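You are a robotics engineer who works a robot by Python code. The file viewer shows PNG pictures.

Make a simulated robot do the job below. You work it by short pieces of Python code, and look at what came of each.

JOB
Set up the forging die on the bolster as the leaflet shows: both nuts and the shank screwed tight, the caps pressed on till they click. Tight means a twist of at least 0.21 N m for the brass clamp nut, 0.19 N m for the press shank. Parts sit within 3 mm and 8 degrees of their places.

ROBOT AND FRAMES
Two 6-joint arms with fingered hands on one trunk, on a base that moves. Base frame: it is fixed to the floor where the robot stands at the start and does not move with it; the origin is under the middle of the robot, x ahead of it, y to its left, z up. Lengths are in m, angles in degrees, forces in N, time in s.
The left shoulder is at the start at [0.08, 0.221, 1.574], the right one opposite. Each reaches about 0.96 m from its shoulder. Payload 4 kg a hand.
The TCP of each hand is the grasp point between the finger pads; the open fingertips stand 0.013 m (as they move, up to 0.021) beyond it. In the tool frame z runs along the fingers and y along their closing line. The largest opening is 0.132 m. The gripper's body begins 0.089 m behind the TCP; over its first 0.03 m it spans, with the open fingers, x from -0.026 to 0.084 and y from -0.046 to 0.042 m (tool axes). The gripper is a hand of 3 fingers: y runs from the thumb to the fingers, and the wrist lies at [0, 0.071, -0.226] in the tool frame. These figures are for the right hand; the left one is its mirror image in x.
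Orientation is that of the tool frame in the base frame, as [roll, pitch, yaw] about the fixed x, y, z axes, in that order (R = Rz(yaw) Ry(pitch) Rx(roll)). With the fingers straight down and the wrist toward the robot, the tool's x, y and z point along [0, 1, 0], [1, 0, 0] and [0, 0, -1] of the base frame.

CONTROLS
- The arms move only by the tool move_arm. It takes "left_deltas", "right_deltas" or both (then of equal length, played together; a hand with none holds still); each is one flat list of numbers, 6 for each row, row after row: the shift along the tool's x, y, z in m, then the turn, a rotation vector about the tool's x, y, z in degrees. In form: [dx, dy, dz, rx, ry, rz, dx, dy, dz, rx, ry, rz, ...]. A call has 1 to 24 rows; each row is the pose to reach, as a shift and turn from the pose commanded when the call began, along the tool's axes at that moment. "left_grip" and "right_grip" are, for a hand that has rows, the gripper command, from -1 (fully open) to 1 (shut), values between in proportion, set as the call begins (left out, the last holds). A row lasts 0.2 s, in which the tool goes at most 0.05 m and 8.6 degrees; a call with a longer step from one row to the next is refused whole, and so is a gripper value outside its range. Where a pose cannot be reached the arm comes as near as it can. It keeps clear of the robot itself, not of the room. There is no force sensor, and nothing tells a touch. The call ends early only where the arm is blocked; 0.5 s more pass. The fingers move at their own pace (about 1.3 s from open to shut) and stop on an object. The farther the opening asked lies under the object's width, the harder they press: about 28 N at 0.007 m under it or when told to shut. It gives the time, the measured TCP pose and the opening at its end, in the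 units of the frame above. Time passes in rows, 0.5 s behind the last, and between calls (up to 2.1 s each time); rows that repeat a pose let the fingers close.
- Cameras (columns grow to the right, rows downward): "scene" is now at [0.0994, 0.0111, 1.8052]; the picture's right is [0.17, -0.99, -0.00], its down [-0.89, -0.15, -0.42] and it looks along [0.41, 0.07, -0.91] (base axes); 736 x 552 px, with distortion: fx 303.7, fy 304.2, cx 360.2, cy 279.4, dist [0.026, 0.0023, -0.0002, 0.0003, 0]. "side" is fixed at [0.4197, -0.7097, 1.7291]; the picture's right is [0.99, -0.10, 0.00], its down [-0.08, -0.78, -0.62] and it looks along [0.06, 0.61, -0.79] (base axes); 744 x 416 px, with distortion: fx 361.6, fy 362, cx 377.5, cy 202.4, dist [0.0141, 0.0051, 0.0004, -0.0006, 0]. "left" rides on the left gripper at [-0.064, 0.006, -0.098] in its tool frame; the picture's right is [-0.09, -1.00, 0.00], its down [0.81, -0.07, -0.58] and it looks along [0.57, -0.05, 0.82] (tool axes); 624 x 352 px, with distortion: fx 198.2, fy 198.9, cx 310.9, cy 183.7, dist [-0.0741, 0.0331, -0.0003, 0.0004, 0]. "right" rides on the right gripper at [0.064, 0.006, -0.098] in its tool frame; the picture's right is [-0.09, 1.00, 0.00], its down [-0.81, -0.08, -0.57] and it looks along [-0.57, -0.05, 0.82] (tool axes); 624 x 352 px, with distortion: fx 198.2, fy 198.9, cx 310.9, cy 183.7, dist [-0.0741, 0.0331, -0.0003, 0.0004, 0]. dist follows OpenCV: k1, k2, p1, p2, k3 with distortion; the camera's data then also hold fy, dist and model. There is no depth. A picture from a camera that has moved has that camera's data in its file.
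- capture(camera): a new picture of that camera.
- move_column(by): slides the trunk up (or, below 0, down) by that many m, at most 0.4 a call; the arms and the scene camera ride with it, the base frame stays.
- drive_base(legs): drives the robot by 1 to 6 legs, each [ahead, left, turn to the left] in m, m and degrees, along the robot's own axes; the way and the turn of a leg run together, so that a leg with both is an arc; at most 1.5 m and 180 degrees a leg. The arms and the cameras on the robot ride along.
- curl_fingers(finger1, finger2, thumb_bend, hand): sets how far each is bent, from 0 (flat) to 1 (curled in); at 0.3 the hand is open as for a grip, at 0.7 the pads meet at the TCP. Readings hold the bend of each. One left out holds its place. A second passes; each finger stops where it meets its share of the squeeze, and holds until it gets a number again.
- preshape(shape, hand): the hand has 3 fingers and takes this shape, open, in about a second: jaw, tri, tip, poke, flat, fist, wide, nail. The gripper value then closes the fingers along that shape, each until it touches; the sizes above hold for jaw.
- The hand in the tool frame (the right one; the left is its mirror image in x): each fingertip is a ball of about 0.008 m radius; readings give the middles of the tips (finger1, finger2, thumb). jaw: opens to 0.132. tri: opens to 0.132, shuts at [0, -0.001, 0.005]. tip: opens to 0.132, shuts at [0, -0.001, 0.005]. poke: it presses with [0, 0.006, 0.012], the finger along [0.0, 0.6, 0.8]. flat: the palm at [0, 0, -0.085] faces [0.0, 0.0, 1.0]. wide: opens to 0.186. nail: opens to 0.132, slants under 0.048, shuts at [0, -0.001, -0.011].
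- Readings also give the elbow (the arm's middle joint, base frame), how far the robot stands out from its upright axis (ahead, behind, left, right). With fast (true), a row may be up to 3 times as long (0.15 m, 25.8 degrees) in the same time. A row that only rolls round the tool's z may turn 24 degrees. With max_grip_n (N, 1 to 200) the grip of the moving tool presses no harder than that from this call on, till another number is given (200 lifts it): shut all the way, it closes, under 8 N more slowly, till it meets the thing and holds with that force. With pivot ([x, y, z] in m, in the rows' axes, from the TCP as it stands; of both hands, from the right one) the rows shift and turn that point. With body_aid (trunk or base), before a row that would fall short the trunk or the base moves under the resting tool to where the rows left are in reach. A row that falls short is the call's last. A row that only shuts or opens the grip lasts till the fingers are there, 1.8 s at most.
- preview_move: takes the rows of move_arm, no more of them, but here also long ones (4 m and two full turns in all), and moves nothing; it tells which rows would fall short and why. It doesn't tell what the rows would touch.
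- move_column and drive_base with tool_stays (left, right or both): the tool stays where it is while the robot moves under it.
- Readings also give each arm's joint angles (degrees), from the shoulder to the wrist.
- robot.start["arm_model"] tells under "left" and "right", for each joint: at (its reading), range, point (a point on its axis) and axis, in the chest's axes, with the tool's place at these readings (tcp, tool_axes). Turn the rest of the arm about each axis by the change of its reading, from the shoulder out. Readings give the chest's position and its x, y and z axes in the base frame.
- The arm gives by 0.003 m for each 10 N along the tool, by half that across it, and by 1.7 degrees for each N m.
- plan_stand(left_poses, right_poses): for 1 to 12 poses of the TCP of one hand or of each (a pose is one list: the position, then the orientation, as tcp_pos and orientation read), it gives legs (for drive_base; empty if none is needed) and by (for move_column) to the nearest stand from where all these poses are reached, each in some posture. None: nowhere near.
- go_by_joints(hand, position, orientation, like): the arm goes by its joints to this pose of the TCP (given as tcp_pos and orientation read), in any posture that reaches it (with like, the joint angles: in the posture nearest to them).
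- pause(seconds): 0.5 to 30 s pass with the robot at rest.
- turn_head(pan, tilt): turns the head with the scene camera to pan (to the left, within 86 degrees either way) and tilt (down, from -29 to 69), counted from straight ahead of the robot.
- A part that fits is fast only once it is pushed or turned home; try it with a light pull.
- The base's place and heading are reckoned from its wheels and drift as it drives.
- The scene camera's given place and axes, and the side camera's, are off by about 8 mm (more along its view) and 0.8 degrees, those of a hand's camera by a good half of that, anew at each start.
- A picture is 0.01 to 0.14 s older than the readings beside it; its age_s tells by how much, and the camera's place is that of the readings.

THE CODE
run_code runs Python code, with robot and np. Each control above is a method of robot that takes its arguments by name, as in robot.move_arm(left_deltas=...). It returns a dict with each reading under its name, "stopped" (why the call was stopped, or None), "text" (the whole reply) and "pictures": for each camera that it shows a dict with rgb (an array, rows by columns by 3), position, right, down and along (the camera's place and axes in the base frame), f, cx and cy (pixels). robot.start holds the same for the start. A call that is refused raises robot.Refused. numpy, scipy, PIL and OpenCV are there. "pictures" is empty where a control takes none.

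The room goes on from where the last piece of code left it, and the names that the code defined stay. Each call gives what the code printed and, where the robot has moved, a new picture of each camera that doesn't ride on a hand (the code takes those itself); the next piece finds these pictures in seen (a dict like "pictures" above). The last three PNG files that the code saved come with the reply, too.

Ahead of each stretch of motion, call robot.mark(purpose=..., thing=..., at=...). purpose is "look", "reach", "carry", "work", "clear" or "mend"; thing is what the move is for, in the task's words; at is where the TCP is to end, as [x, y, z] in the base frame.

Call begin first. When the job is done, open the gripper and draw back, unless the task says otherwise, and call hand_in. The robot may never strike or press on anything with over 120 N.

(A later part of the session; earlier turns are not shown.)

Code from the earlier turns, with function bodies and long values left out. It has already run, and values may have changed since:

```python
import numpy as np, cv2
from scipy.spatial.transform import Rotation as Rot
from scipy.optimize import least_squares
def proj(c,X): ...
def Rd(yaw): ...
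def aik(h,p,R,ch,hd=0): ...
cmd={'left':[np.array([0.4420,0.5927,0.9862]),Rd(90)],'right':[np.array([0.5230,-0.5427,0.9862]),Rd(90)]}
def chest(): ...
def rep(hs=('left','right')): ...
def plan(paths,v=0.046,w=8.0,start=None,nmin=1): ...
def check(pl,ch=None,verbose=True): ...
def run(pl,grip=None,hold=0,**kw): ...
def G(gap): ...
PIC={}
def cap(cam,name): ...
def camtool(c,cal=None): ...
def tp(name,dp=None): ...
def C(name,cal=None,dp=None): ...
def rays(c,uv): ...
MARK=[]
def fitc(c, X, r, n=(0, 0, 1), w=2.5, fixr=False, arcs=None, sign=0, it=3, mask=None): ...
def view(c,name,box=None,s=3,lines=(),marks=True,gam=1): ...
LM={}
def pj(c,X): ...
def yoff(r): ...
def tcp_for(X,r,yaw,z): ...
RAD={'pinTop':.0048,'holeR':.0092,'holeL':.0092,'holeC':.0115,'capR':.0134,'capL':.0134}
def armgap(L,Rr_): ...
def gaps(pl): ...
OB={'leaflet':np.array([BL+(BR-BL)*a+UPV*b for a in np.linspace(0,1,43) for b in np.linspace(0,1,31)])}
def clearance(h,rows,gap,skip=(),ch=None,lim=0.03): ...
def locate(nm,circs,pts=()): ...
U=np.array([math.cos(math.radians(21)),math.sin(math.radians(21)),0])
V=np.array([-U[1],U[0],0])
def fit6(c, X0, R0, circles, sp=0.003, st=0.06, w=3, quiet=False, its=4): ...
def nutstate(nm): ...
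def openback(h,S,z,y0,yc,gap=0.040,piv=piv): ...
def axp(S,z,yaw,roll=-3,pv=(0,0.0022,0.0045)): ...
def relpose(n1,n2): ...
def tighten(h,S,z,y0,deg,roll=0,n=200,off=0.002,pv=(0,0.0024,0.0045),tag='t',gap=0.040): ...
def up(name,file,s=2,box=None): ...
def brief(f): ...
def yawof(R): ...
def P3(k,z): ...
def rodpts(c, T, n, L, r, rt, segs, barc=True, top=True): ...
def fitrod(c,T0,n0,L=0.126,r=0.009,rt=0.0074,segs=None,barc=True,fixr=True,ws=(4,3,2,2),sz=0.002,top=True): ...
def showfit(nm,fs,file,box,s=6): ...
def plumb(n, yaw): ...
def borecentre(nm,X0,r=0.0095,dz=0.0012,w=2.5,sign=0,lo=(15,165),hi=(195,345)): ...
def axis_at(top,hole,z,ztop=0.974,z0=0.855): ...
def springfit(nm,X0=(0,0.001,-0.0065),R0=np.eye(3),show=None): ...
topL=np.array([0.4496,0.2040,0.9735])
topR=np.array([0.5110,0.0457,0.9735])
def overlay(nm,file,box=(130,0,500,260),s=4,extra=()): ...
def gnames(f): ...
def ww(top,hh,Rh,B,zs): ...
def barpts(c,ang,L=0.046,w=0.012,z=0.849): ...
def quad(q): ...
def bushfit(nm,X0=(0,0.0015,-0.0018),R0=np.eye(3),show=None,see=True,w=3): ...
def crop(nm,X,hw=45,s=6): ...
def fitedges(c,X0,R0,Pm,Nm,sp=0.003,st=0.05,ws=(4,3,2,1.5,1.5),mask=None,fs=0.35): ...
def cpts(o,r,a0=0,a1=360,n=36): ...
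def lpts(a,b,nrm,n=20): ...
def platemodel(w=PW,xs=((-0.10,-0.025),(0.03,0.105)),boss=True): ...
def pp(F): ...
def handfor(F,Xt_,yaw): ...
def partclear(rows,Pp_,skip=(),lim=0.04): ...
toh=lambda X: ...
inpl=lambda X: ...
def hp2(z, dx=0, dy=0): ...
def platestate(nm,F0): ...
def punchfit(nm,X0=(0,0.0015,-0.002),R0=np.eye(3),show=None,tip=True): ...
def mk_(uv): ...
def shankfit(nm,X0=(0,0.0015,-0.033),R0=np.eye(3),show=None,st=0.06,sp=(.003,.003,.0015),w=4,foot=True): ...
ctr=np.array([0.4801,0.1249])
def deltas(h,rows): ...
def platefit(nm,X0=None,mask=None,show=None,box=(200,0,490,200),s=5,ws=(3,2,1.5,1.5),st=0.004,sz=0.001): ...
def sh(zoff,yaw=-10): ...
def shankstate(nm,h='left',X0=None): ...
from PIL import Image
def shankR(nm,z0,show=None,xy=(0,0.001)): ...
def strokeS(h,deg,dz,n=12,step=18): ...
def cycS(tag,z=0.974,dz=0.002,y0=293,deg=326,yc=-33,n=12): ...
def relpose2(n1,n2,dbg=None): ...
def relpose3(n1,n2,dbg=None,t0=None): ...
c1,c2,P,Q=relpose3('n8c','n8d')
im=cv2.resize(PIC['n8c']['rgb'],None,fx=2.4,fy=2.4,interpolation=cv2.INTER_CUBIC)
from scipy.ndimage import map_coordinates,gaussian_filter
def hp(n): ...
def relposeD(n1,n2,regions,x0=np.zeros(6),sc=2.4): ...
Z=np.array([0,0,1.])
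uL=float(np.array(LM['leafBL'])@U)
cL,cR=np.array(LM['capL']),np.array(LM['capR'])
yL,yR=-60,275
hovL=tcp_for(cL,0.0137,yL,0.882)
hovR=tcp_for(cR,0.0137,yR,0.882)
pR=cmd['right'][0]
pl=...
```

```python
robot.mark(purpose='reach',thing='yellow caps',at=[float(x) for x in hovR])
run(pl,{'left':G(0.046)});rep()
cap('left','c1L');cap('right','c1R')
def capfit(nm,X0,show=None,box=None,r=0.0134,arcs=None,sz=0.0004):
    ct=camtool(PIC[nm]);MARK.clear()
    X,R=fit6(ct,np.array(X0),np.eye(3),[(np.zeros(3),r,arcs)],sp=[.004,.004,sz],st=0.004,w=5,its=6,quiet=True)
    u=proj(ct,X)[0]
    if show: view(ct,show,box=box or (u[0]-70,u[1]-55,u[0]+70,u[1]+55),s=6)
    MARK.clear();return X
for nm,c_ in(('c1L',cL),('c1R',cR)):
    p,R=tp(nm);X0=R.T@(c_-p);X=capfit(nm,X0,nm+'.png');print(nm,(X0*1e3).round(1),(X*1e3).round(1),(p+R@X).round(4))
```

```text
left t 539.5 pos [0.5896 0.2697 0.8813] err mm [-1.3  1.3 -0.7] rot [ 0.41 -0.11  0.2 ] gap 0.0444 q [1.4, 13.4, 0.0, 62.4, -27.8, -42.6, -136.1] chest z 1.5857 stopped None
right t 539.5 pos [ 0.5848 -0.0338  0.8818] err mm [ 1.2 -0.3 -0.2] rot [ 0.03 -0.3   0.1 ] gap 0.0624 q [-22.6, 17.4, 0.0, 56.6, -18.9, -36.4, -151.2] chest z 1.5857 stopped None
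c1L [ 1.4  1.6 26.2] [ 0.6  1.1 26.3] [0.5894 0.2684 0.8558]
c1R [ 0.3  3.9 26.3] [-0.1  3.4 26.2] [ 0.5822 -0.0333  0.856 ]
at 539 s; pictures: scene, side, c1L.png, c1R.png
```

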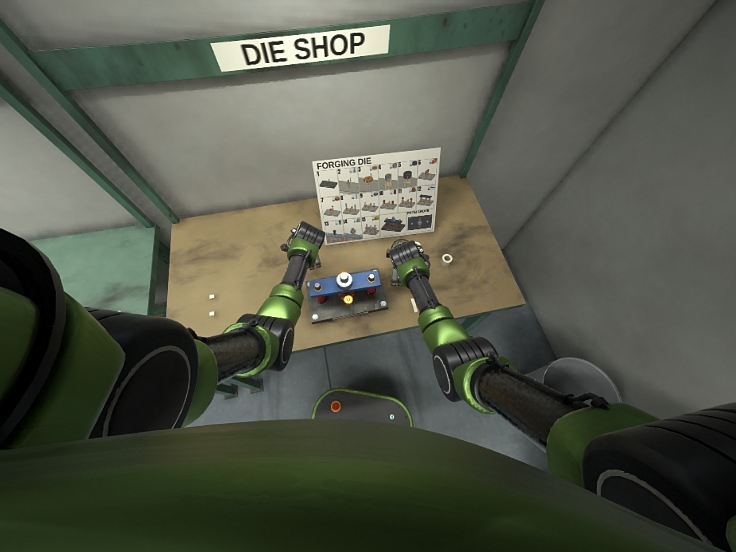

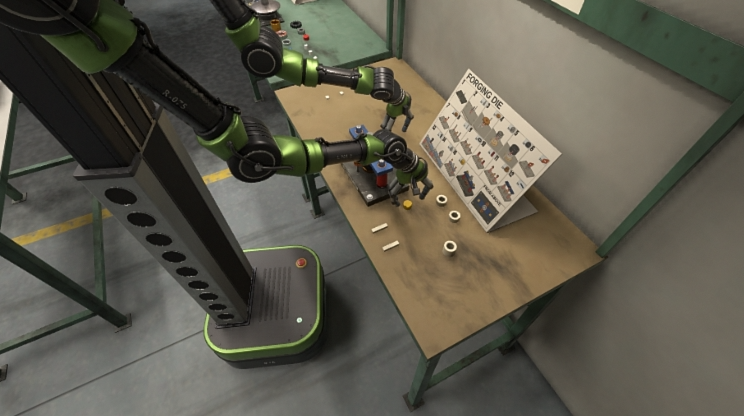

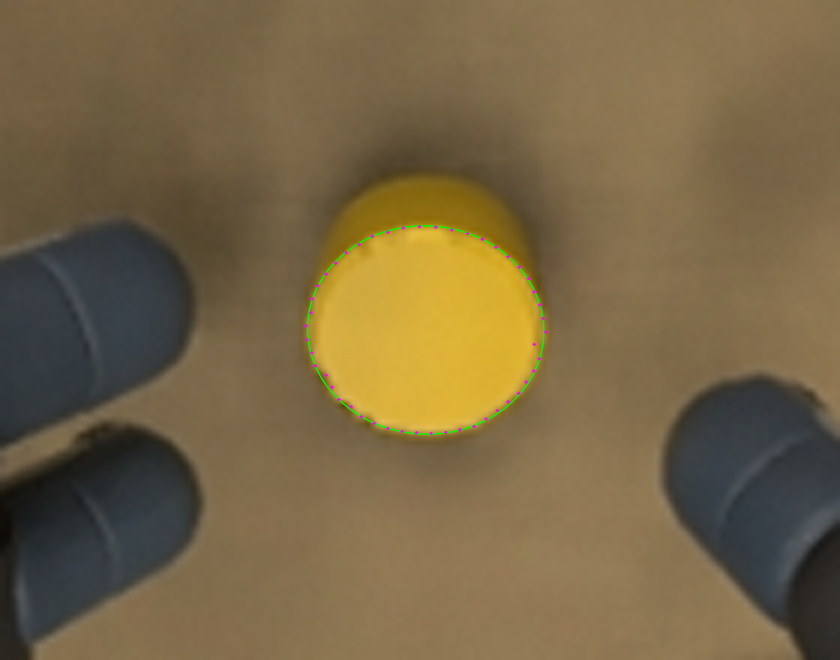

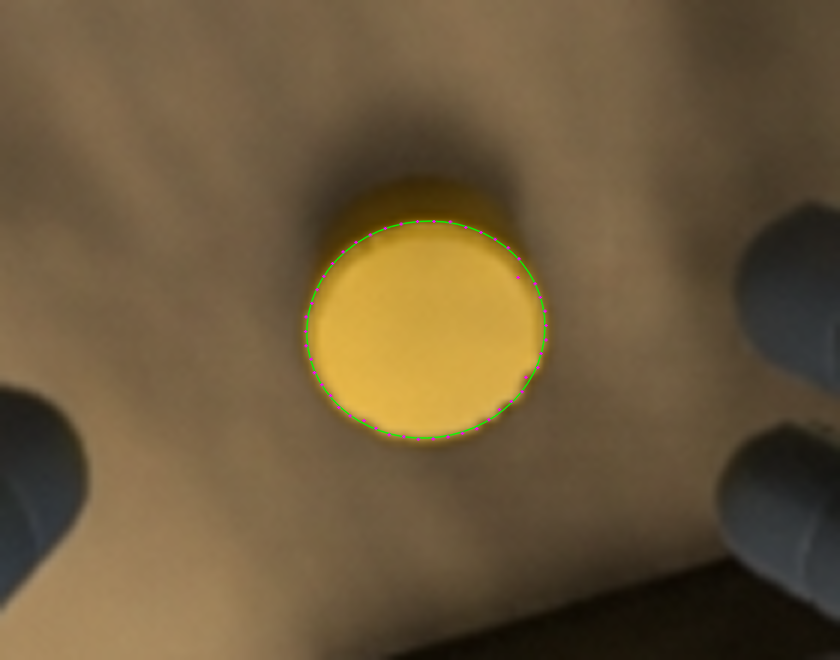

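```python
gL=tcp_for([0.5894,0.2684],0.0137,yL,0.8552);gR=tcp_for([0.5822,-0.0333],0.0137,yR,0.8552)
eL=tp('c1L')[0]-cmd['left'][0];eR=tp('c1R')[0]-cmd['right'][0];print(eL*1e3,eR*1e3)
gL[:2]-=0.5*eL[:2];gR[:2]-=0.5*eR[:2]
robot.mark(purpose='reach',thing='yellow caps',at=[float(x) for x in gR])
pl=plan({'left':[(gL,yL)],'right':[(gR,yR)]},v=0.012)
run(pl,{'left':G(0.040),'right':G(0.040)});rep()
cap('left','c2L');cap('right','c2R')
for nm,c_ in(('c2L',cL),('c2R',cR)):
    p,R=tp(nm);X0=R.T@(c_-p);X=capfit(nm,X0,nm+'.png');print(nm,(X0*1e3).round(1),(X*1e3).round(1),(p+R@X).round(4))
```

```text
[-0.9654  0.931   0.1389] [1.8572 0.4034 0.2203]
left t 540.9 pos [0.5904 0.271  0.855 ] err mm [-1.1  2.1 -0.2] rot [0.45 0.03 0.3 ] gap 0.039 q [1.5, 15.6, 0.0, 54.4, -31.0, -37.7, -132.1] chest z 1.5857 stopped None
right t 540.9 pos [ 0.5842 -0.0325  0.8552] err mm [1.1 0.8 0. ] rot [ 0.01 -0.1   0.1 ] gap 0.0364 q [-22.7, 20.4, 0.0, 47.1, -22.4, -30.5, -146.9] chest z 1.5857 stopped None
c2L [ 1.8  2.6 -0.3] [ 1.4  1.2 -0.2] [0.5903 0.2685 0.8558]
c2R [ 1.   2.5 -0.5] [ 1.   2.9 -0.7] [ 0.5813 -0.0337  0.8561]
at 541 s; pictures: scene, side, c2L.png, c2R.png
```

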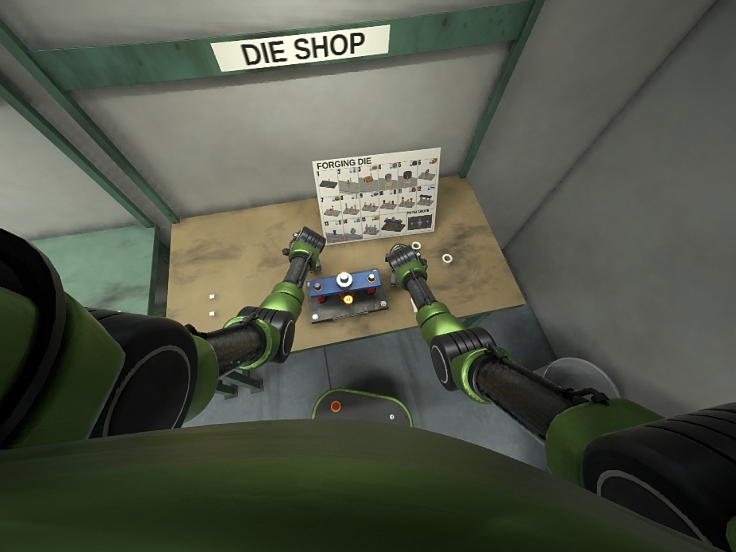

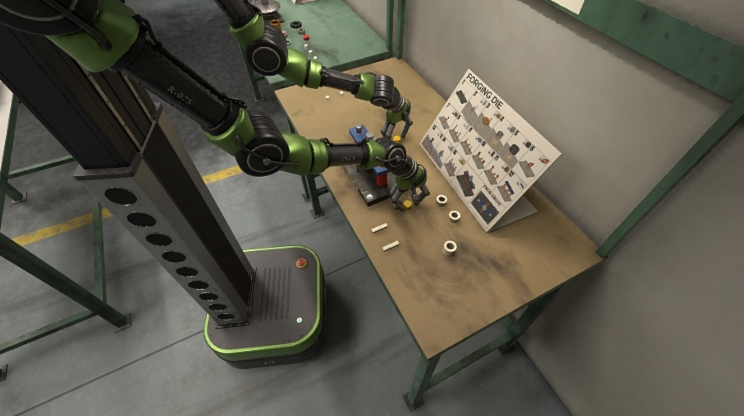

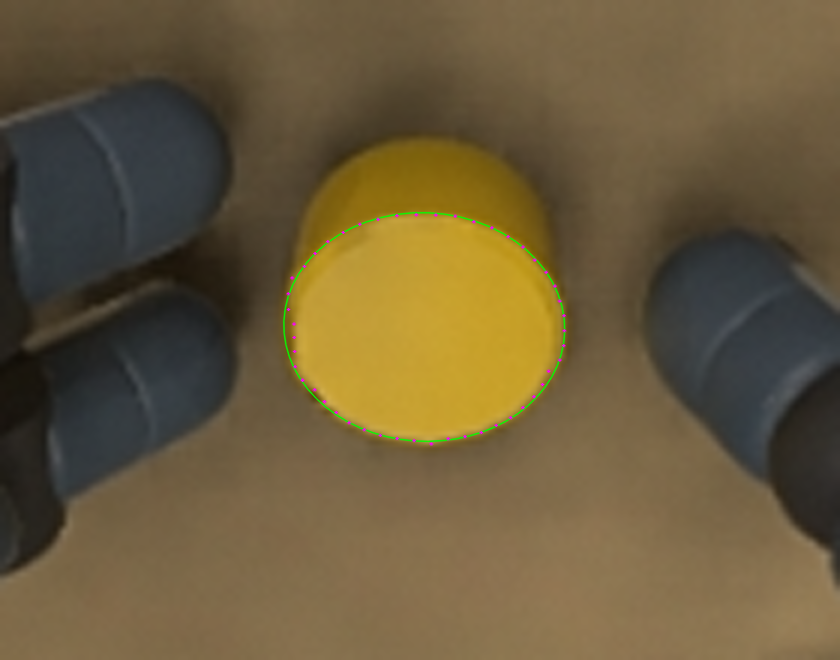

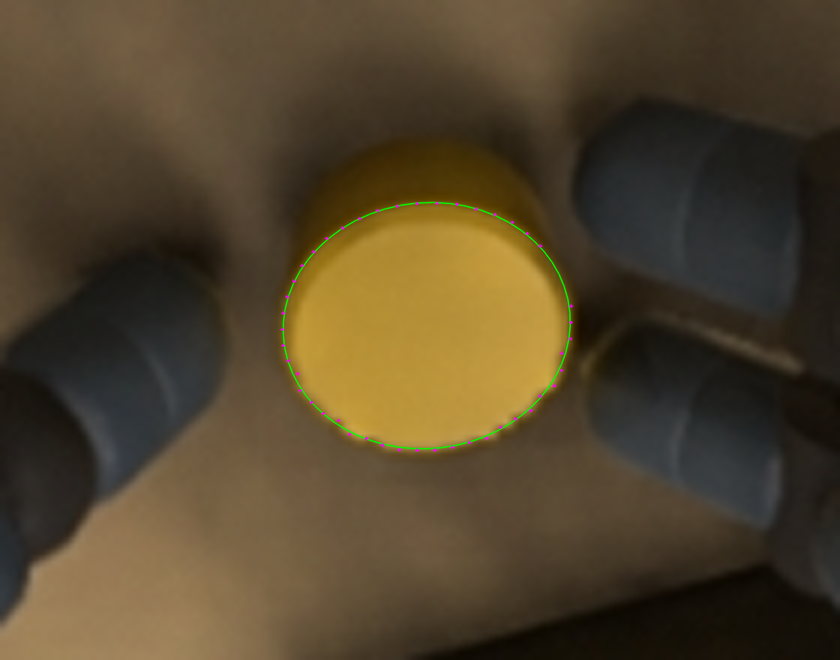

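```python
r=run({'left':[tuple(cmd['left'])],'right':[tuple(cmd['right'])]},{'left':1.0,'right':1.0},max_grip_n=10);rep()
print(r['left_fingertips'],r['right_fingertips'])
cap('left','c3L');cap('right','c3R')
for nm in('c3L','c3R'):
    X=capfit(nm,(0,0.0018,-0.0005),nm+'.png');print(nm,(X*1e3).round(1))
```

```text
left t 542.3 pos [0.5906 0.2711 0.8551] err mm [-0.9  2.2 -0.1] rot [0.4  0.11 0.3 ] gap 0.0178 q [1.6, 15.7, 0.0, 54.4, -30.9, -37.8, -132.2] chest z 1.5856 stopped None
right t 542.3 pos [ 0.5847 -0.0326  0.8553] err mm [1.6 0.7 0.1] rot [ 0.01 -0.1   0.1 ] gap 0.0185 q [-22.7, 20.5, 0.0, 47.0, -22.4, -30.5, -146.9] chest z 1.5856 stopped None
[[-0.0117, 0.0152, 0.0054], [0.0113, 0.0174, 0.0053], [-0.0005, -0.02, 0.0043]] [[0.0117, 0.0151, 0.0046], [-0.0124, 0.0171, 0.0049], [0.0, -0.0169, 0.0034]]
c3L [ 0.7  0.3 -0.5]
c3R [-0.   2.6 -0.6]
at 542 s; pictures: scene, side, c3L.png, c3R.png
```

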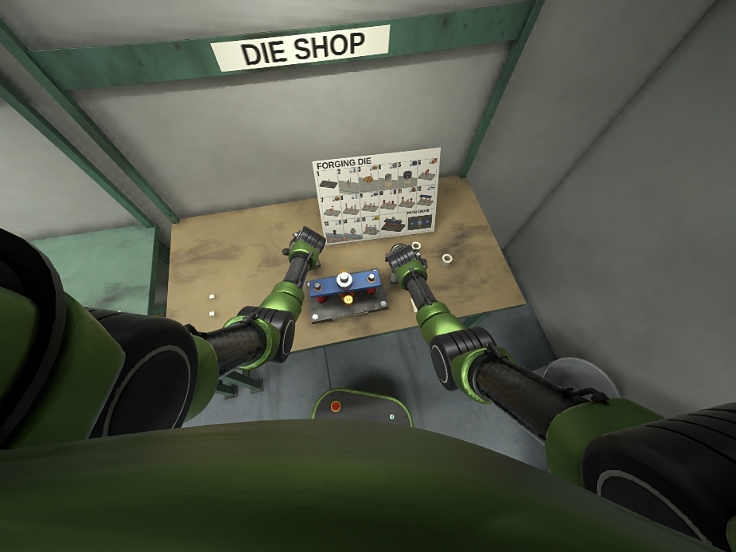

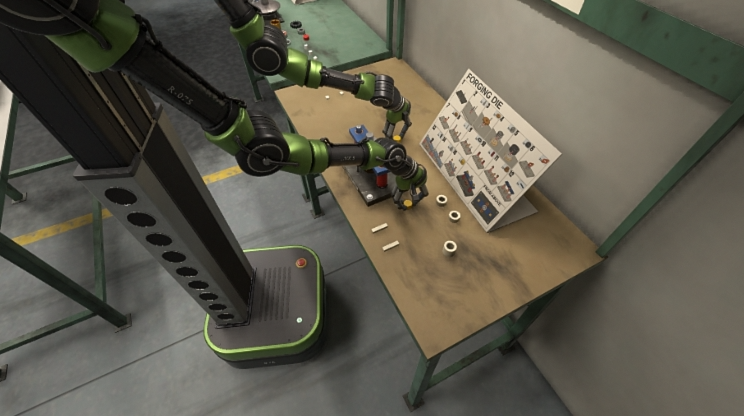

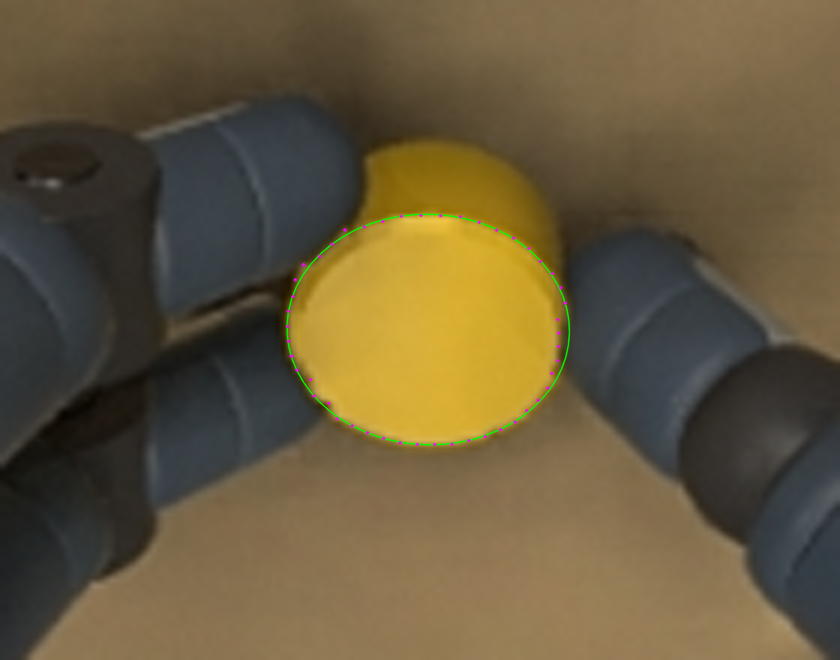

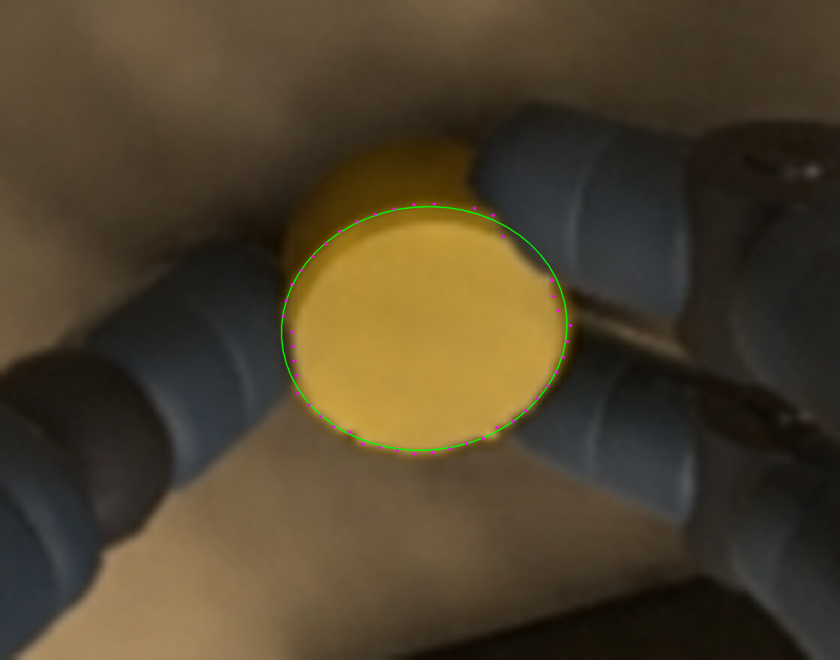

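```python
yL,yR=-68,280
tL=np.array([0.4522,0.2064]);tR=np.array([0.5097,0.0463])
hvL=np.r_[tL,1.02]-Rd(yL)@[0.0005,0.0008,0];hvR=np.r_[tR,1.02]-Rd(yR)@[0,0.0022,0]
pL,pR=cmd['left'][0],cmd['right'][0]
pl=plan({'left':[(pL+[0,0,0.02],-60,0.008,0.5),(pL+[-0.03,-0.012,0.15],-63,0.07),(hvL,yL)],
         'right':[(pR+[0,0,0.02],275,0.008,0.5),(pR+[-0.005,0.005,0.155],278,0.05),(hvR,yR)]},v=0.034)
ok=check(pl);print(gaps(pl));print(clearance('left',pl['left'],0.02,skip=('capL',)),clearance('right',pl['right'],0.02,skip=('capR',)))
if ok and gaps(pl)>0.14:
    robot.mark(purpose='carry',thing='yellow caps',at=[float(x) for x in hvR])
    run(pl);rep()
    cap('left','c4L');cap('right','c4R')
    for nm in('c4L','c4R'):
        X=capfit(nm,(0,0.0018,-0.0005));print(nm,(X*1e3).round(1));view(camtool(PIC[nm]),nm+'.png',box=(200,40,430,250),s=4.5,gam=0.85)
```

```text
left 10 rows; margins [30, 35, 31, 27, 25, 23, 22, 22, 23, 24] max jump 9 end q [  -8.  -11.    0.  113.  -20.  -67. -148.] elbow z min 1.209
right 10 rows; margins [24, 21, 17, 15, 12, 11, 13, 15, 18, 20] max jump 8 end q [ -35.   10.    0.   90.  -18.  -64. -152.] elbow z min 1.223
0.157
{'pilL': 0.029} {'pilR': 0.029, 'bolster': 0.025}
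left t 545.6 pos [0.451  0.206  1.0194] err mm [-1.8 -1.2 -0.6] rot [0.54 0.   0.3 ] gap 0.0177 q [-8.2, -11.2, 0.0, 113.5, -21.2, -67.8, -147.7] chest z 1.5861 stopped None
right t 545.6 pos [0.5111 0.0468 1.0198] err mm [-0.8  0.1 -0.2] rot [-0.08 -0.12  0.  ] gap 0.019 q [-35.2, 9.2, 0.0, 91.1, -17.8, -64.0, -152.2] chest z 1.5861 stopped None
c4L [ 1.4  0.9 -0.3]
c4R [-0.   2.3 -0.6]
at 546 s; pictures: scene, side, c4L.png, c4R.png
```

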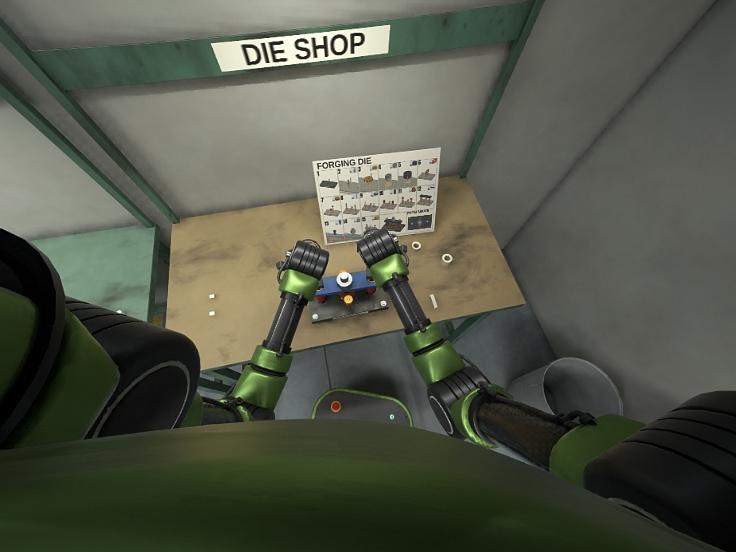

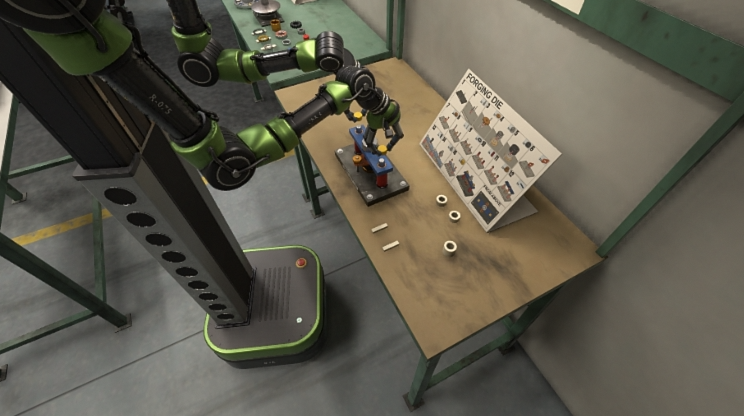

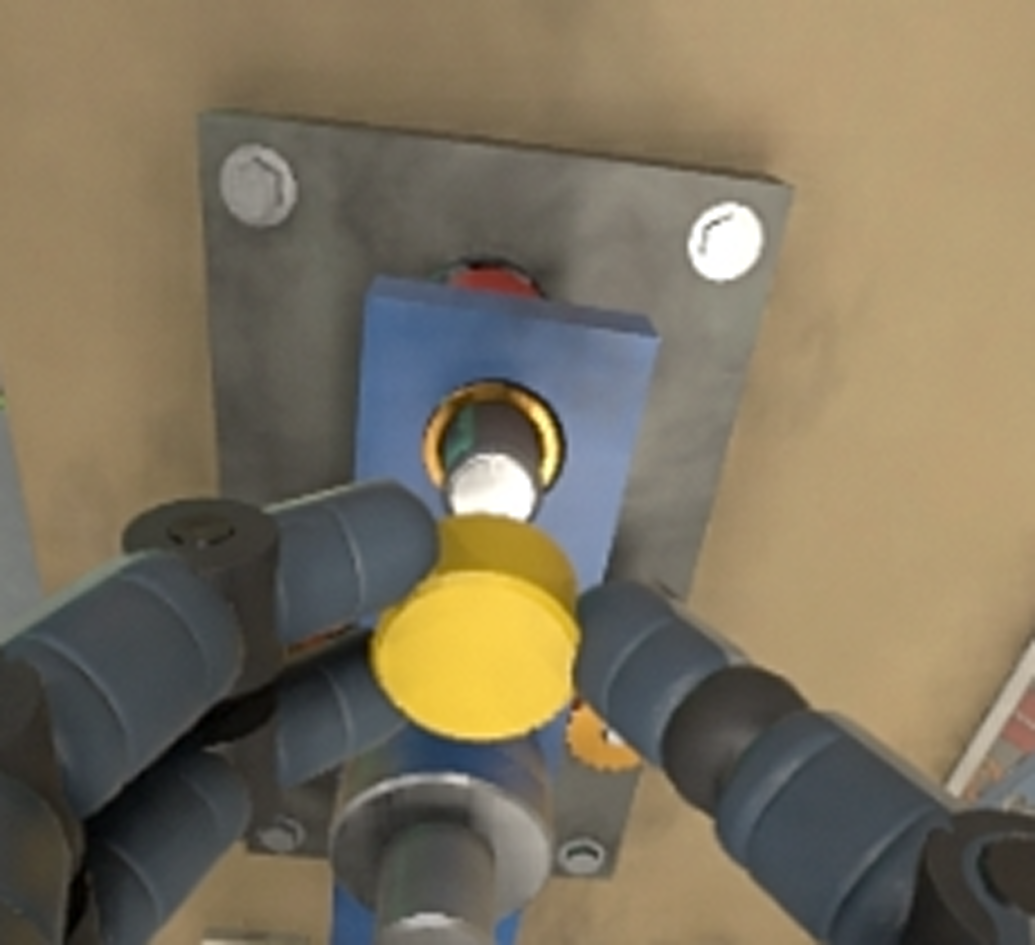

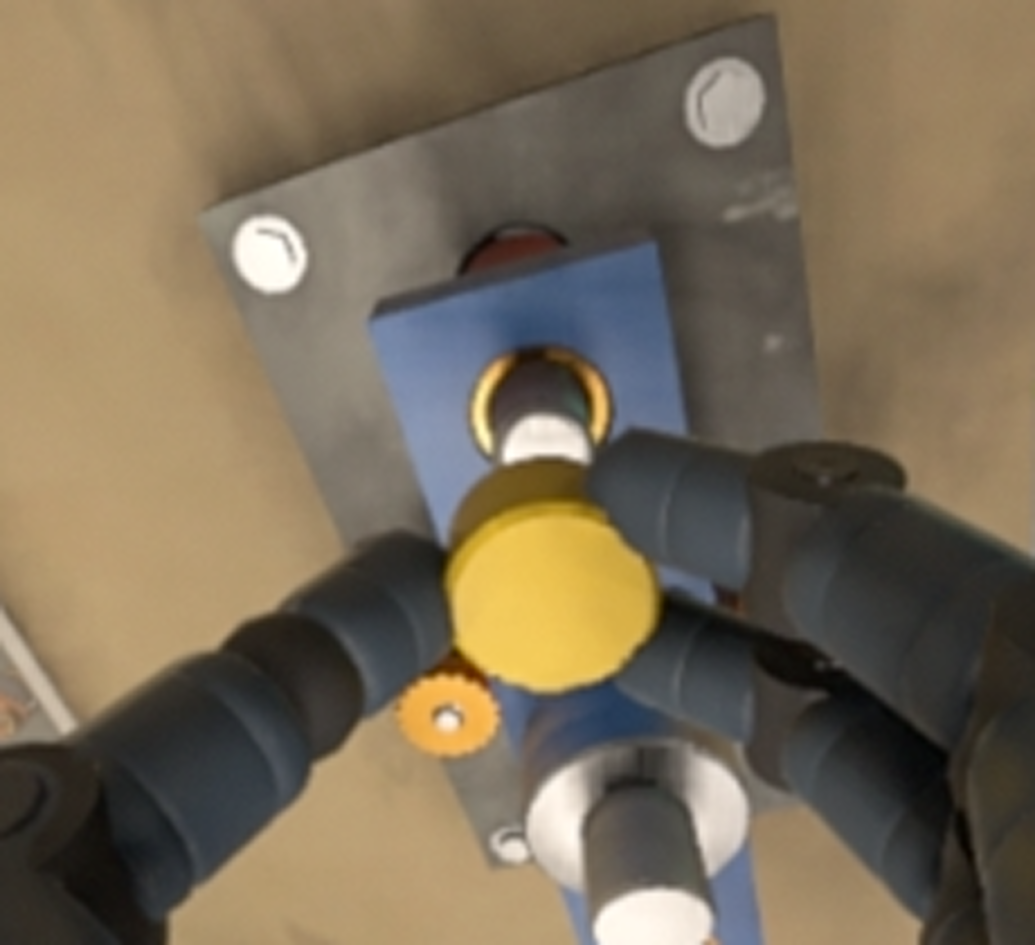

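```python
print({k:RAD.get(k) for k in('boltFL','boltNL','boltFR','boltNR')},LM['holeL'],LM['holeR'],LM['holeC'])
locate('c4L',['boltFL','boltNL']);locate('c4R',['boltFR','boltNR'])
def pilfit(nm,T,arcs,keepmark=False,r=0.0074,sz=0.0003):
    ct=camtool(PIC[nm]);p,R=tp(nm);X0=R.T@(np.array(T)-p)
    X,_=fit6(ct,X0,R.T@Rd(0),[(np.zeros(3),r,arcs)],sp=[.004,.004,sz],st=0.003,w=3,its=6,quiet=True)
    print(nm,'pillar top in hand',(X*1e3).round(1),'world',(p+R@X).round(4));return X
def capfit2(nm,X0,arcT,arcB,rT=0.0134,rB=0.0134,H=0.015,st=0.05):
    ct=camtool(PIC[nm])
    X,R=fit6(ct,np.array(X0),np.eye(3),[(np.zeros(3),rT,arcT),(np.array([0,0,H]),rB,arcB)],sp=[.003,.003,.0007],st=st,w=2.5,its=6,quiet=True)
    B=X+R@[0,0,H];print(nm,'cap top',(X*1e3).round(1),'bottom',(B*1e3).round(1),'tilt',np.degrees(R[:2,2]).round(1));return X,B,R
for nm,T,aB,X0 in(('c4L',np.r_[tL,0.9735],[(245,330)],(0.001,0.0008,-0.0003)),('c4R',np.r_[tR,0.9735],[(205,295)],(0,0.0023,-0.0005))):
    F=platefit(nm,mask=[(0,0.001,z,0.017) for z in(0.0,0.007,0.014)]+[tuple(tp(nm)[1].T@(np.r_[ctr,z]-tp(nm)[0]))+(0.028,) for z in(0.96,0.975,0.995)])
    MARK.clear();X=pilfit(nm,T,[(160,20)]);capfit2(nm,X0,[(20,160)],aB)
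    u=proj(camtool(PIC[nm]),np.array([0,0,0.02]))[0]
    view(camtool(PIC[nm]),nm+'.png',box=(u[0]-50,u[1]-50,u[0]+50,u[1]+50),s=9,gam=0.9)
```

```text
{'boltFL': None, 'boltNL': None, 'boltFR': None, 'boltNR': None} [0.4494 0.2035 0.8658] [0.5113 0.0455 0.8657] [0.4803 0.1247 0.8657]
Traceback (most recent call last):
  File "code271", line 3, in <module>
    locate('c4L',['boltFL','boltNL']);locate('c4R',['boltFR','boltNR'])
    ~~~~~~^^^^^^^^^^^^^^^^^^^^^^^^^^^
  File "code47", line 31, in locate
    auto(nm,circs)
    ~~~~^^^^^^^^^^
  File "code17", line 6, in auto
    f=fitc(c,LM[k],RAD[k],w=w,**kw);add(nm,k,f['uv'],sg)
                   ~~~^^^
KeyError: 'boltFL'
at 546 s; pictures: none, as the robot has not moved
```

```python
print({k:np.round(LM[k],4) for k in('boltFL','boltNL','boltFR','boltNR','cFR','cFL','cNR')})
def pilfit(nm,T,arcs,keepmark=False,r=0.0074,sz=0.0003):
    ct=camtool(PIC[nm]);p,R=tp(nm);X0=R.T@(np.array(T)-p)
    X,_=fit6(ct,X0,R.T@Rd(0),[(np.zeros(3),r,arcs)],sp=[.004,.004,sz],st=0.003,w=3,its=6,quiet=True)
    print(nm,'pillar top in hand',(X*1e3).round(1),'world',(p+R@X).round(4));return X
def capfit2(nm,X0,arcT,arcB,rT=0.0134,rB=0.0134,H=0.015,st=0.05):
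    ct=camtool(PIC[nm])
    X,R=fit6(ct,np.array(X0),np.eye(3),[(np.zeros(3),rT,arcT),(np.array([0,0,H]),rB,arcB)],sp=[.003,.003,.0007],st=st,w=2.5,its=6,quiet=True)
    B=X+R@[0,0,H];print(nm,'cap top',(X*1e3).round(1),'bottom',(B*1e3).round(1),'tilt',np.degrees(R[:2,2]).round(1));return X,B,R
def boltoff(nm,ks):
    # where the bolster's bolts and corners appear against where they are known to be
    c=C(nm);out=[]
    for k in ks:
        f=fitc(c,np.array(LM[k])-[0,0,0.002],0.0075,w=3);out.append(f);print(k,{a:(np.round(b,4) if np.ndim(b)<2 else None) for a,b in f.items()})
    MARK.clear()
for nm,T,aB,X0 in(('c4L',np.r_[tL,0.9735],[(245,330)],(0.001,0.0008,-0.0003)),('c4R',np.r_[tR,0.9735],[(205,295)],(0,0.0023,-0.0005))):
    F=platefit(nm,mask=[(0,0.001,z,0.017) for z in(0.0,0.007,0.014)]+[tuple(tp(nm)[1].T@(np.r_[ctr,z]-tp(nm)[0]))+(0.028,) for z in(0.96,0.975,0.995)])
    MARK.clear();X=pilfit(nm,T,[(160,20)]);capfit2(nm,X0,[(20,160)],aB)
    u=proj(camtool(PIC[nm]),np.array([0,0,0.02]))[0]
    view(camtool(PIC[nm]),nm+'.png',box=(u[0]-50,u[1]-50,u[0]+50,u[1]+50),s=9,gam=0.9)
def onz(nm,uv,z):
    c=C(nm);d=rays(c,np.array([uv],float))[0];o=np.array(c['position']);return o+d*(z-o[2])/d[2]
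q=lambda x,y:((x+.5)/4.5-.5+200,(y+.5)/4.5-.5+40)
for nm,k,uv in(('c4L','boltNL',q(258,185)),('c4L','boltFL',q(725,241)),('c4L','cFL',q(793,187)),('c4R','boltNR',q(724,102)),('c4R','boltFR',q(270,254)),('c4R','cFR',q(200,215)),('c4R','cNR',q(775,17))):
    print(nm,k,((onz(nm,uv,LM[k][2]-(0.001 if k[0]=='b' else 0))-LM[k])*1e3).round(1))
```

```text
{'boltFL': array([0.4933, 0.253 , 0.87  ]), 'boltNL': array([0.3817, 0.2099, 0.8685]), 'boltFR': array([0.577 , 0.0393, 0.8698]), 'boltNR': array([ 0.4655, -0.0038,  0.8696]), 'cFR': array([0.5975, 0.0311, 0.8656]), 'cFL': array([0.5025, 0.2723, 0.8658]), 'cNR': array([ 0.4579, -0.0228,  0.8658])}
c4L plate centre in hand [86.   3.1 66.8] med 0.22 58 world [0.4802 0.125  0.953 ] tilt [-0.02 -0.03] yaw -70.28
c4L pillar top in hand [ 0.7 -0.1 47. ] world [0.4509 0.2049 0.9735]
c4L cap top [1.5 0.6 0. ] bottom [ 1.4  0.7 15. ] tilt [-0.2  0.4]
c4R plate centre in hand [-84.3  17.8  66. ] med 0.13 65 world [0.4797 0.1263 0.9535] tilt [ 0.05 -0.06] yaw -70.47
c4R pillar top in hand [-0.2  3.7 46. ] world [0.5081 0.046  0.9735]
c4R cap top [-0.   2.4 -0.7] bottom [-0.   2.4 14.3] tilt [-0.1 -0.1]
c4L boltNL [ 0.5 -1.  -1. ]
c4L boltFL [-0.2 -0.6 -1. ]
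c4L cFL [-0.7 -1.2  0. ]
c4R boltNR [ 0.7 -0.9 -1. ]
c4R boltFR [ 0.1 -0.4 -1. ]
c4R cFR [-2.   0.1  0. ]
c4R cNR [-0.5  0.   0. ]
at 546 s; pictures: c4L.png, c4R.png
```

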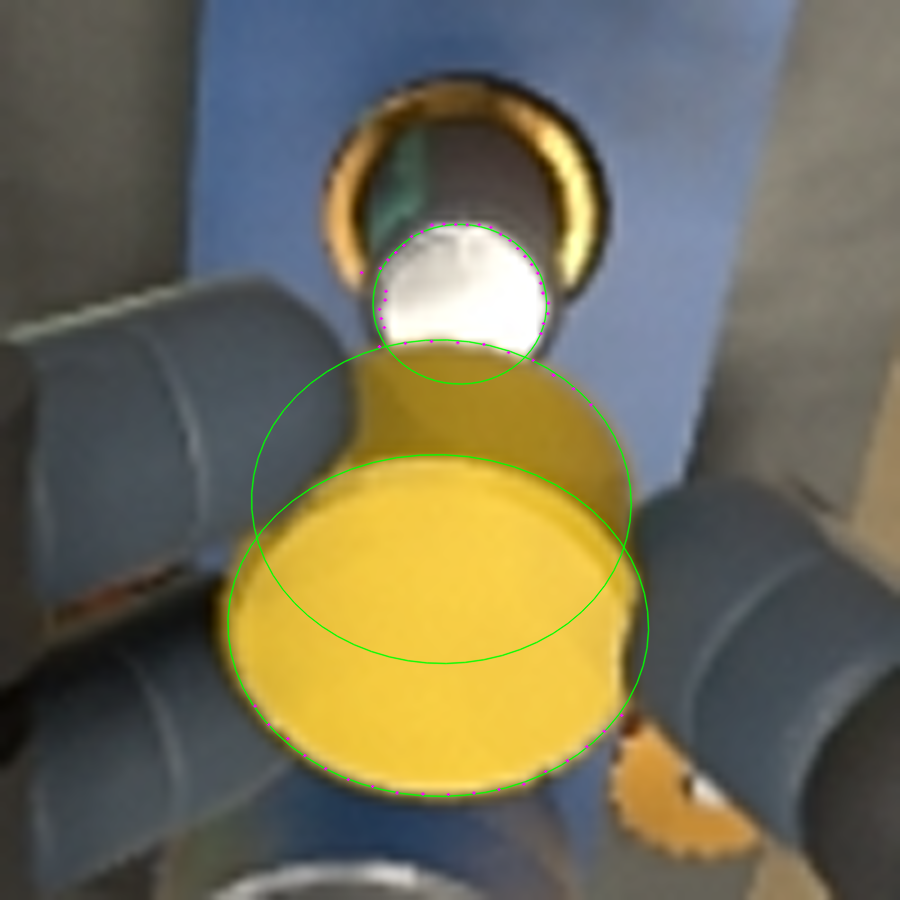

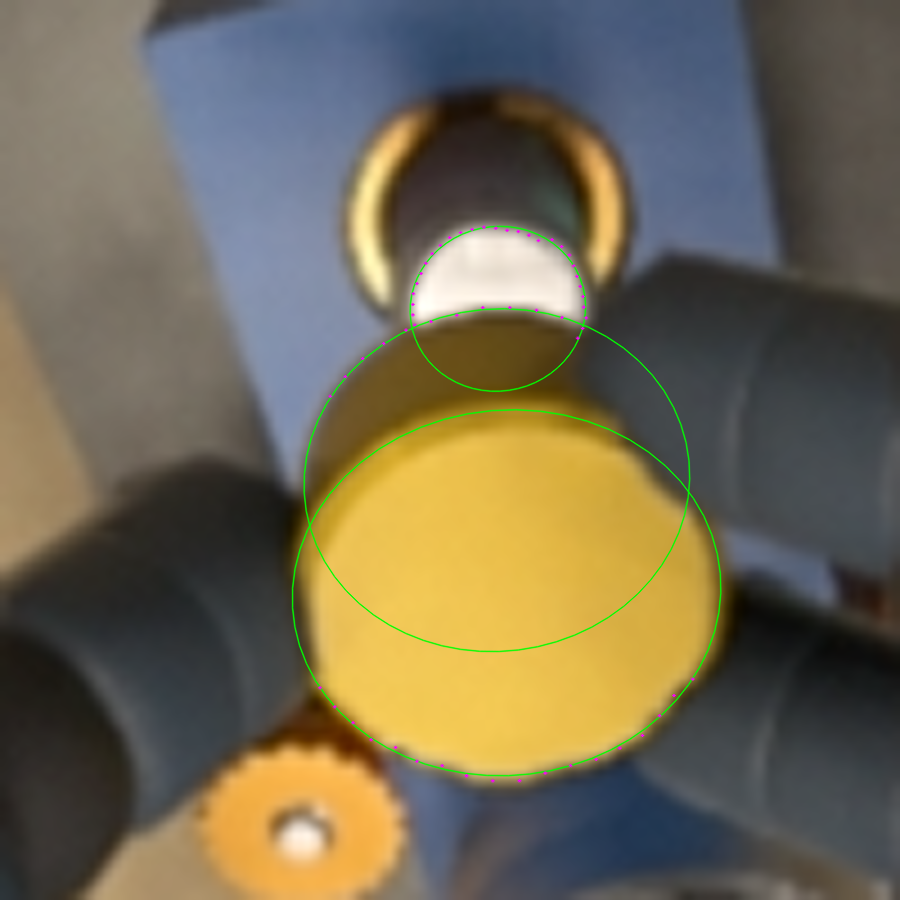

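```python
dL=np.array([-0.7,-0.8,29.0])*1e-3;dR=np.array([-0.2,1.3,28.7])*1e-3
aL=cmd['left'][0]+tp('c4L')[1]@dL;aR=cmd['right'][0]+tp('c4R')[1]@dR
robot.mark(purpose='carry',thing='yellow caps',at=[float(x) for x in aR])
run(plan({'left':[(aL,yL)],'right':[(aR,yR)]},v=0.014));rep()
cap('left','c5L');cap('right','c5R')
def holes(nm):
    F=platefit(nm,mask=[(0,0.001,z,0.017) for z in(0.0,0.007,0.014)]+[tuple(tp(nm)[1].T@(np.r_[ctr,z]-tp(nm)[0]))+(0.028,) for z in(0.96,0.975,0.995)])
    Hs=[F['X']+F['R']@[s_*0.085,0,0] for s_ in(-1,1)];H=min(Hs,key=np.linalg.norm);print('  hole in hand',(H*1e3).round(1));return F,H
for nm in('c4L','c4R'): holes(nm)
for nm,aB,X0 in(('c5L',[(245,330)],(0.001,0.0008,-0.0003)),('c5R',[(205,295)],(0,0.0023,-0.0005))):
    F,H=holes(nm);MARK.clear();capfit2(nm,X0,[(20,160)],aB)
    u=proj(camtool(PIC[nm]),np.array([0,0,0.02]))[0]
    view(camtool(PIC[nm]),nm+'.png',box=(u[0]-50,u[1]-50,u[0]+50,u[1]+50),s=9,gam=0.8)
```

```text
left t 546.8 pos [0.4512 0.2089 0.9918] err mm [-2.   0.5  0.8] rot [0.5 0.1 0.2] gap 0.0177 q [-8.0, -11.4, 0.0, 108.9, -21.8, -63.3, -146.0] chest z 1.5862 stopped None
right t 546.8 pos [0.5111 0.0459 0.9909] err mm [ 0.5 -0.8 -0.4] rot [-0.08 -0.12  0.  ] gap 0.0194 q [-35.3, 9.0, 0.0, 86.7, -18.6, -59.7, -150.5] chest z 1.5862 stopped None
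c4L plate centre in hand [86.   3.1 66.8] med 0.22 58 world [0.4802 0.125  0.953 ] tilt [-0.02 -0.03] yaw -70.28
  hole in hand [ 1.  -0.7 67.5]
c4R plate centre in hand [-84.3  17.8  66. ] med 0.13 65 world [0.4797 0.1263 0.9535] tilt [ 0.05 -0.06] yaw -70.47
  hole in hand [-0.4  3.7 65.9]
c5L plate centre in hand [86.5  3.6 37.9] med 0.13 40 world [0.4797 0.1266 0.9534] tilt [-0.05  0.  ] yaw -70.47
  hole in hand [ 1.6 -0.4 38.5]
c5L cap top [ 1.2  0.6 -0.1] bottom [ 1.2  0.7 14.9] tilt [-0.1  0.1]
c5R plate centre in hand [-84.1  16.8  37.9] med 0.15 50 world [0.4803 0.1262 0.9537] tilt [0.04 0.04] yaw -70.39
  hole in hand [-0.3  2.6 38. ]
c5R cap top [ 0.3  2.2 -0.9] bottom [ 0.3  2.2 14.1] tilt [0.2 0. ]
at 547 s; pictures: scene, side, c5L.png, c5R.png
```

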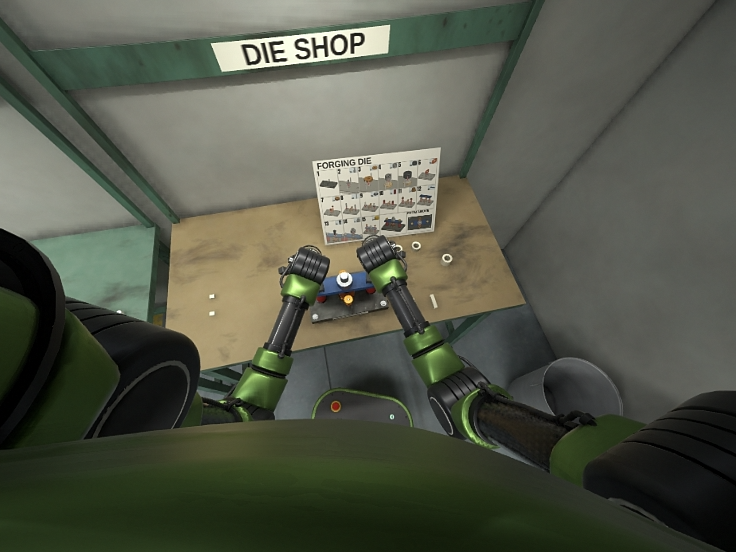

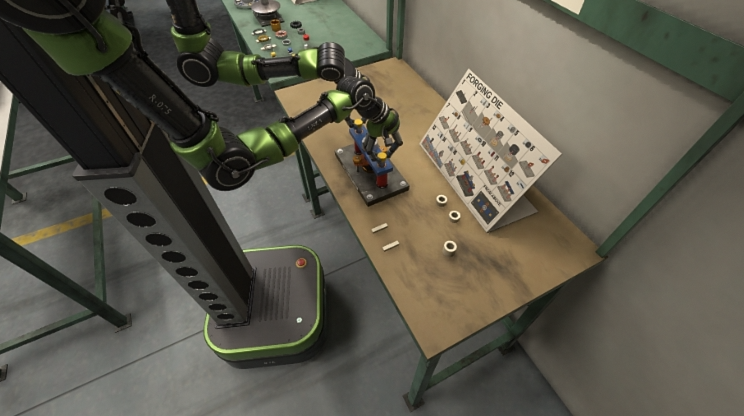

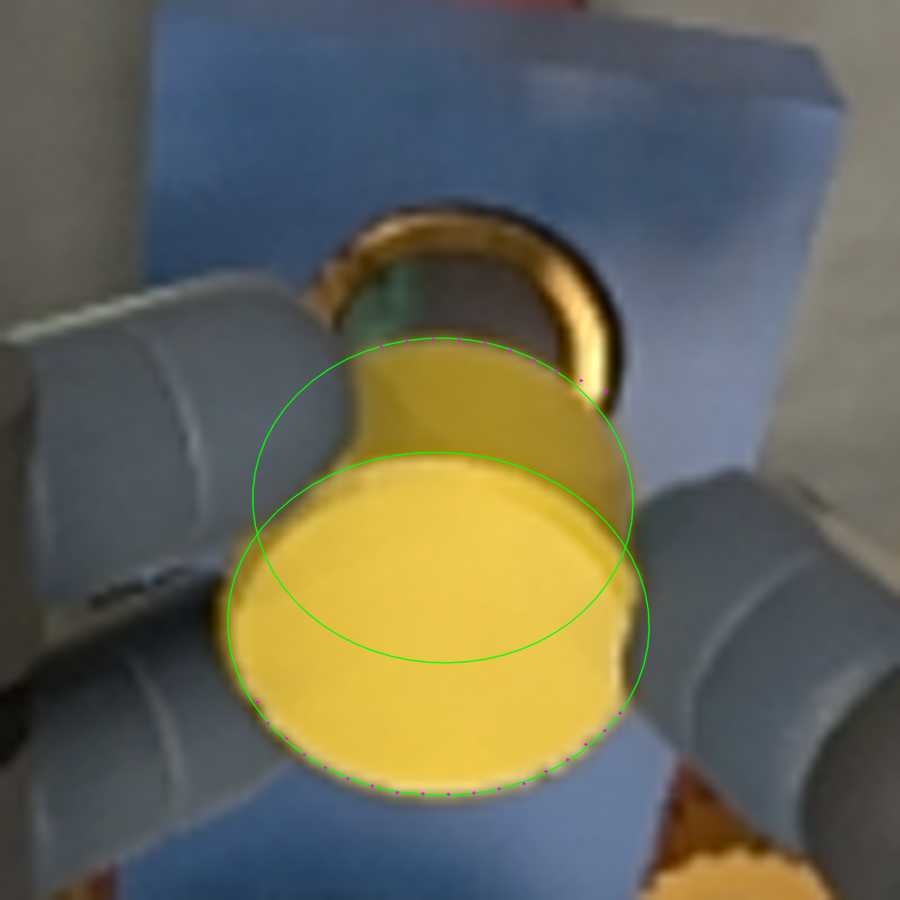

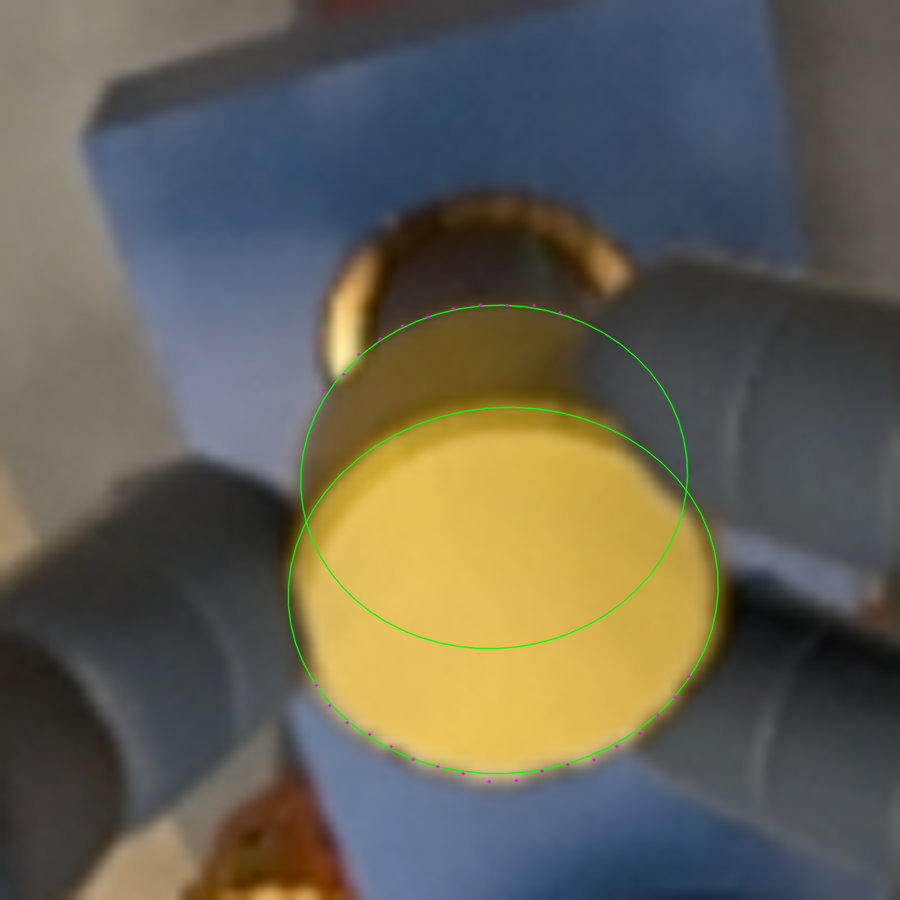

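```python
def capstate(tag,hs=('left','right'),pics=True):
    out={}
    for h in hs:
        nm=tag+h[0].upper();cap(h,nm);aB,X0=(([(245,330)],CAPX['left']) if h=='left' else ([(205,295)],CAPX['right']))
        F,H=holes(nm);MARK.clear();X,B,R=capfit2(nm,X0,[(20,160)],aB);CAPX[h]=X
        print('  ',h,'cap top above plate',round((H[2]-X[2])*1e3,1),'cap-hole xy',((B-H)[:2]*1e3).round(1));out[h]=(F,H,X,B,R)
        u=proj(camtool(PIC[nm]),np.array([0,0,0.012]))[0]
        if pics: view(camtool(PIC[nm]),nm+'.png',box=(u[0]-50,u[1]-50,u[0]+50,u[1]+50),s=9,gam=0.8)
        MARK.clear()
    return out
CAPX={'left':np.array([0.0012,0.0007,-0.0001]),'right':np.array([0.0002,0.0023,-0.0008])}
aL=cmd['left'][0]+tp('c5L')[1]@(np.array([0.0,-0.4,11.5])*1e-3);aR=cmd['right'][0]+tp('c5R')[1]@(np.array([-0.3,0.3,12.0])*1e-3)
robot.mark(purpose='work',thing='yellow caps',at=[float(x) for x in aR])
run(plan({'left':[(aL,yL)],'right':[(aR,yR)]},v=0.004));rep()
o6=capstate('c6')
```

```text
left t 548.6 pos [0.452  0.2077 0.9799] err mm [-1.6 -0.9  0.4] rot [0.5 0.1 0.3] gap 0.0177 q [-7.9, -11.3, 0.0, 106.9, -22.1, -61.5, -145.3] chest z 1.5861 stopped None
right t 548.6 pos [0.5112 0.0477 0.9798] err mm [0.9 0.8 0.5] rot [-0.08 -0.12  0.  ] gap 0.0196 q [-35.4, 9.0, 0.0, 84.7, -19.1, -57.8, -149.6] chest z 1.5861 stopped None
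c6L plate centre in hand [86.3  4.5 26.5] med 0.07 34 world [0.4803 0.1256 0.9532] tilt [ 0.01 -0.  ] yaw -70.35
  hole in hand [ 1.4  0.6 27.1]
c6L cap top [ 1.4  0.8 -0.2] bottom [ 1.4  0.8 14.8] tilt [0.2 0.1]
   left cap top above plate 27.4 cap-hole xy [0.1 0.2]
c6R plate centre in hand [-80.2  15.4  26.4] med 0.19 39 world [0.4815 0.1241 0.9534] tilt [0.01 0.05] yaw -70.62
  hole in hand [ 3.7  1.6 26.5]
c6R cap top [ 0.4  2.2 -1.1] bottom [ 0.5  2.2 13.9] tilt [0.1 0.1]
   right cap top above plate 27.6 cap-hole xy [-3.2  0.6]
at 549 s; pictures: scene, side, c6L.png, c6R.png
```

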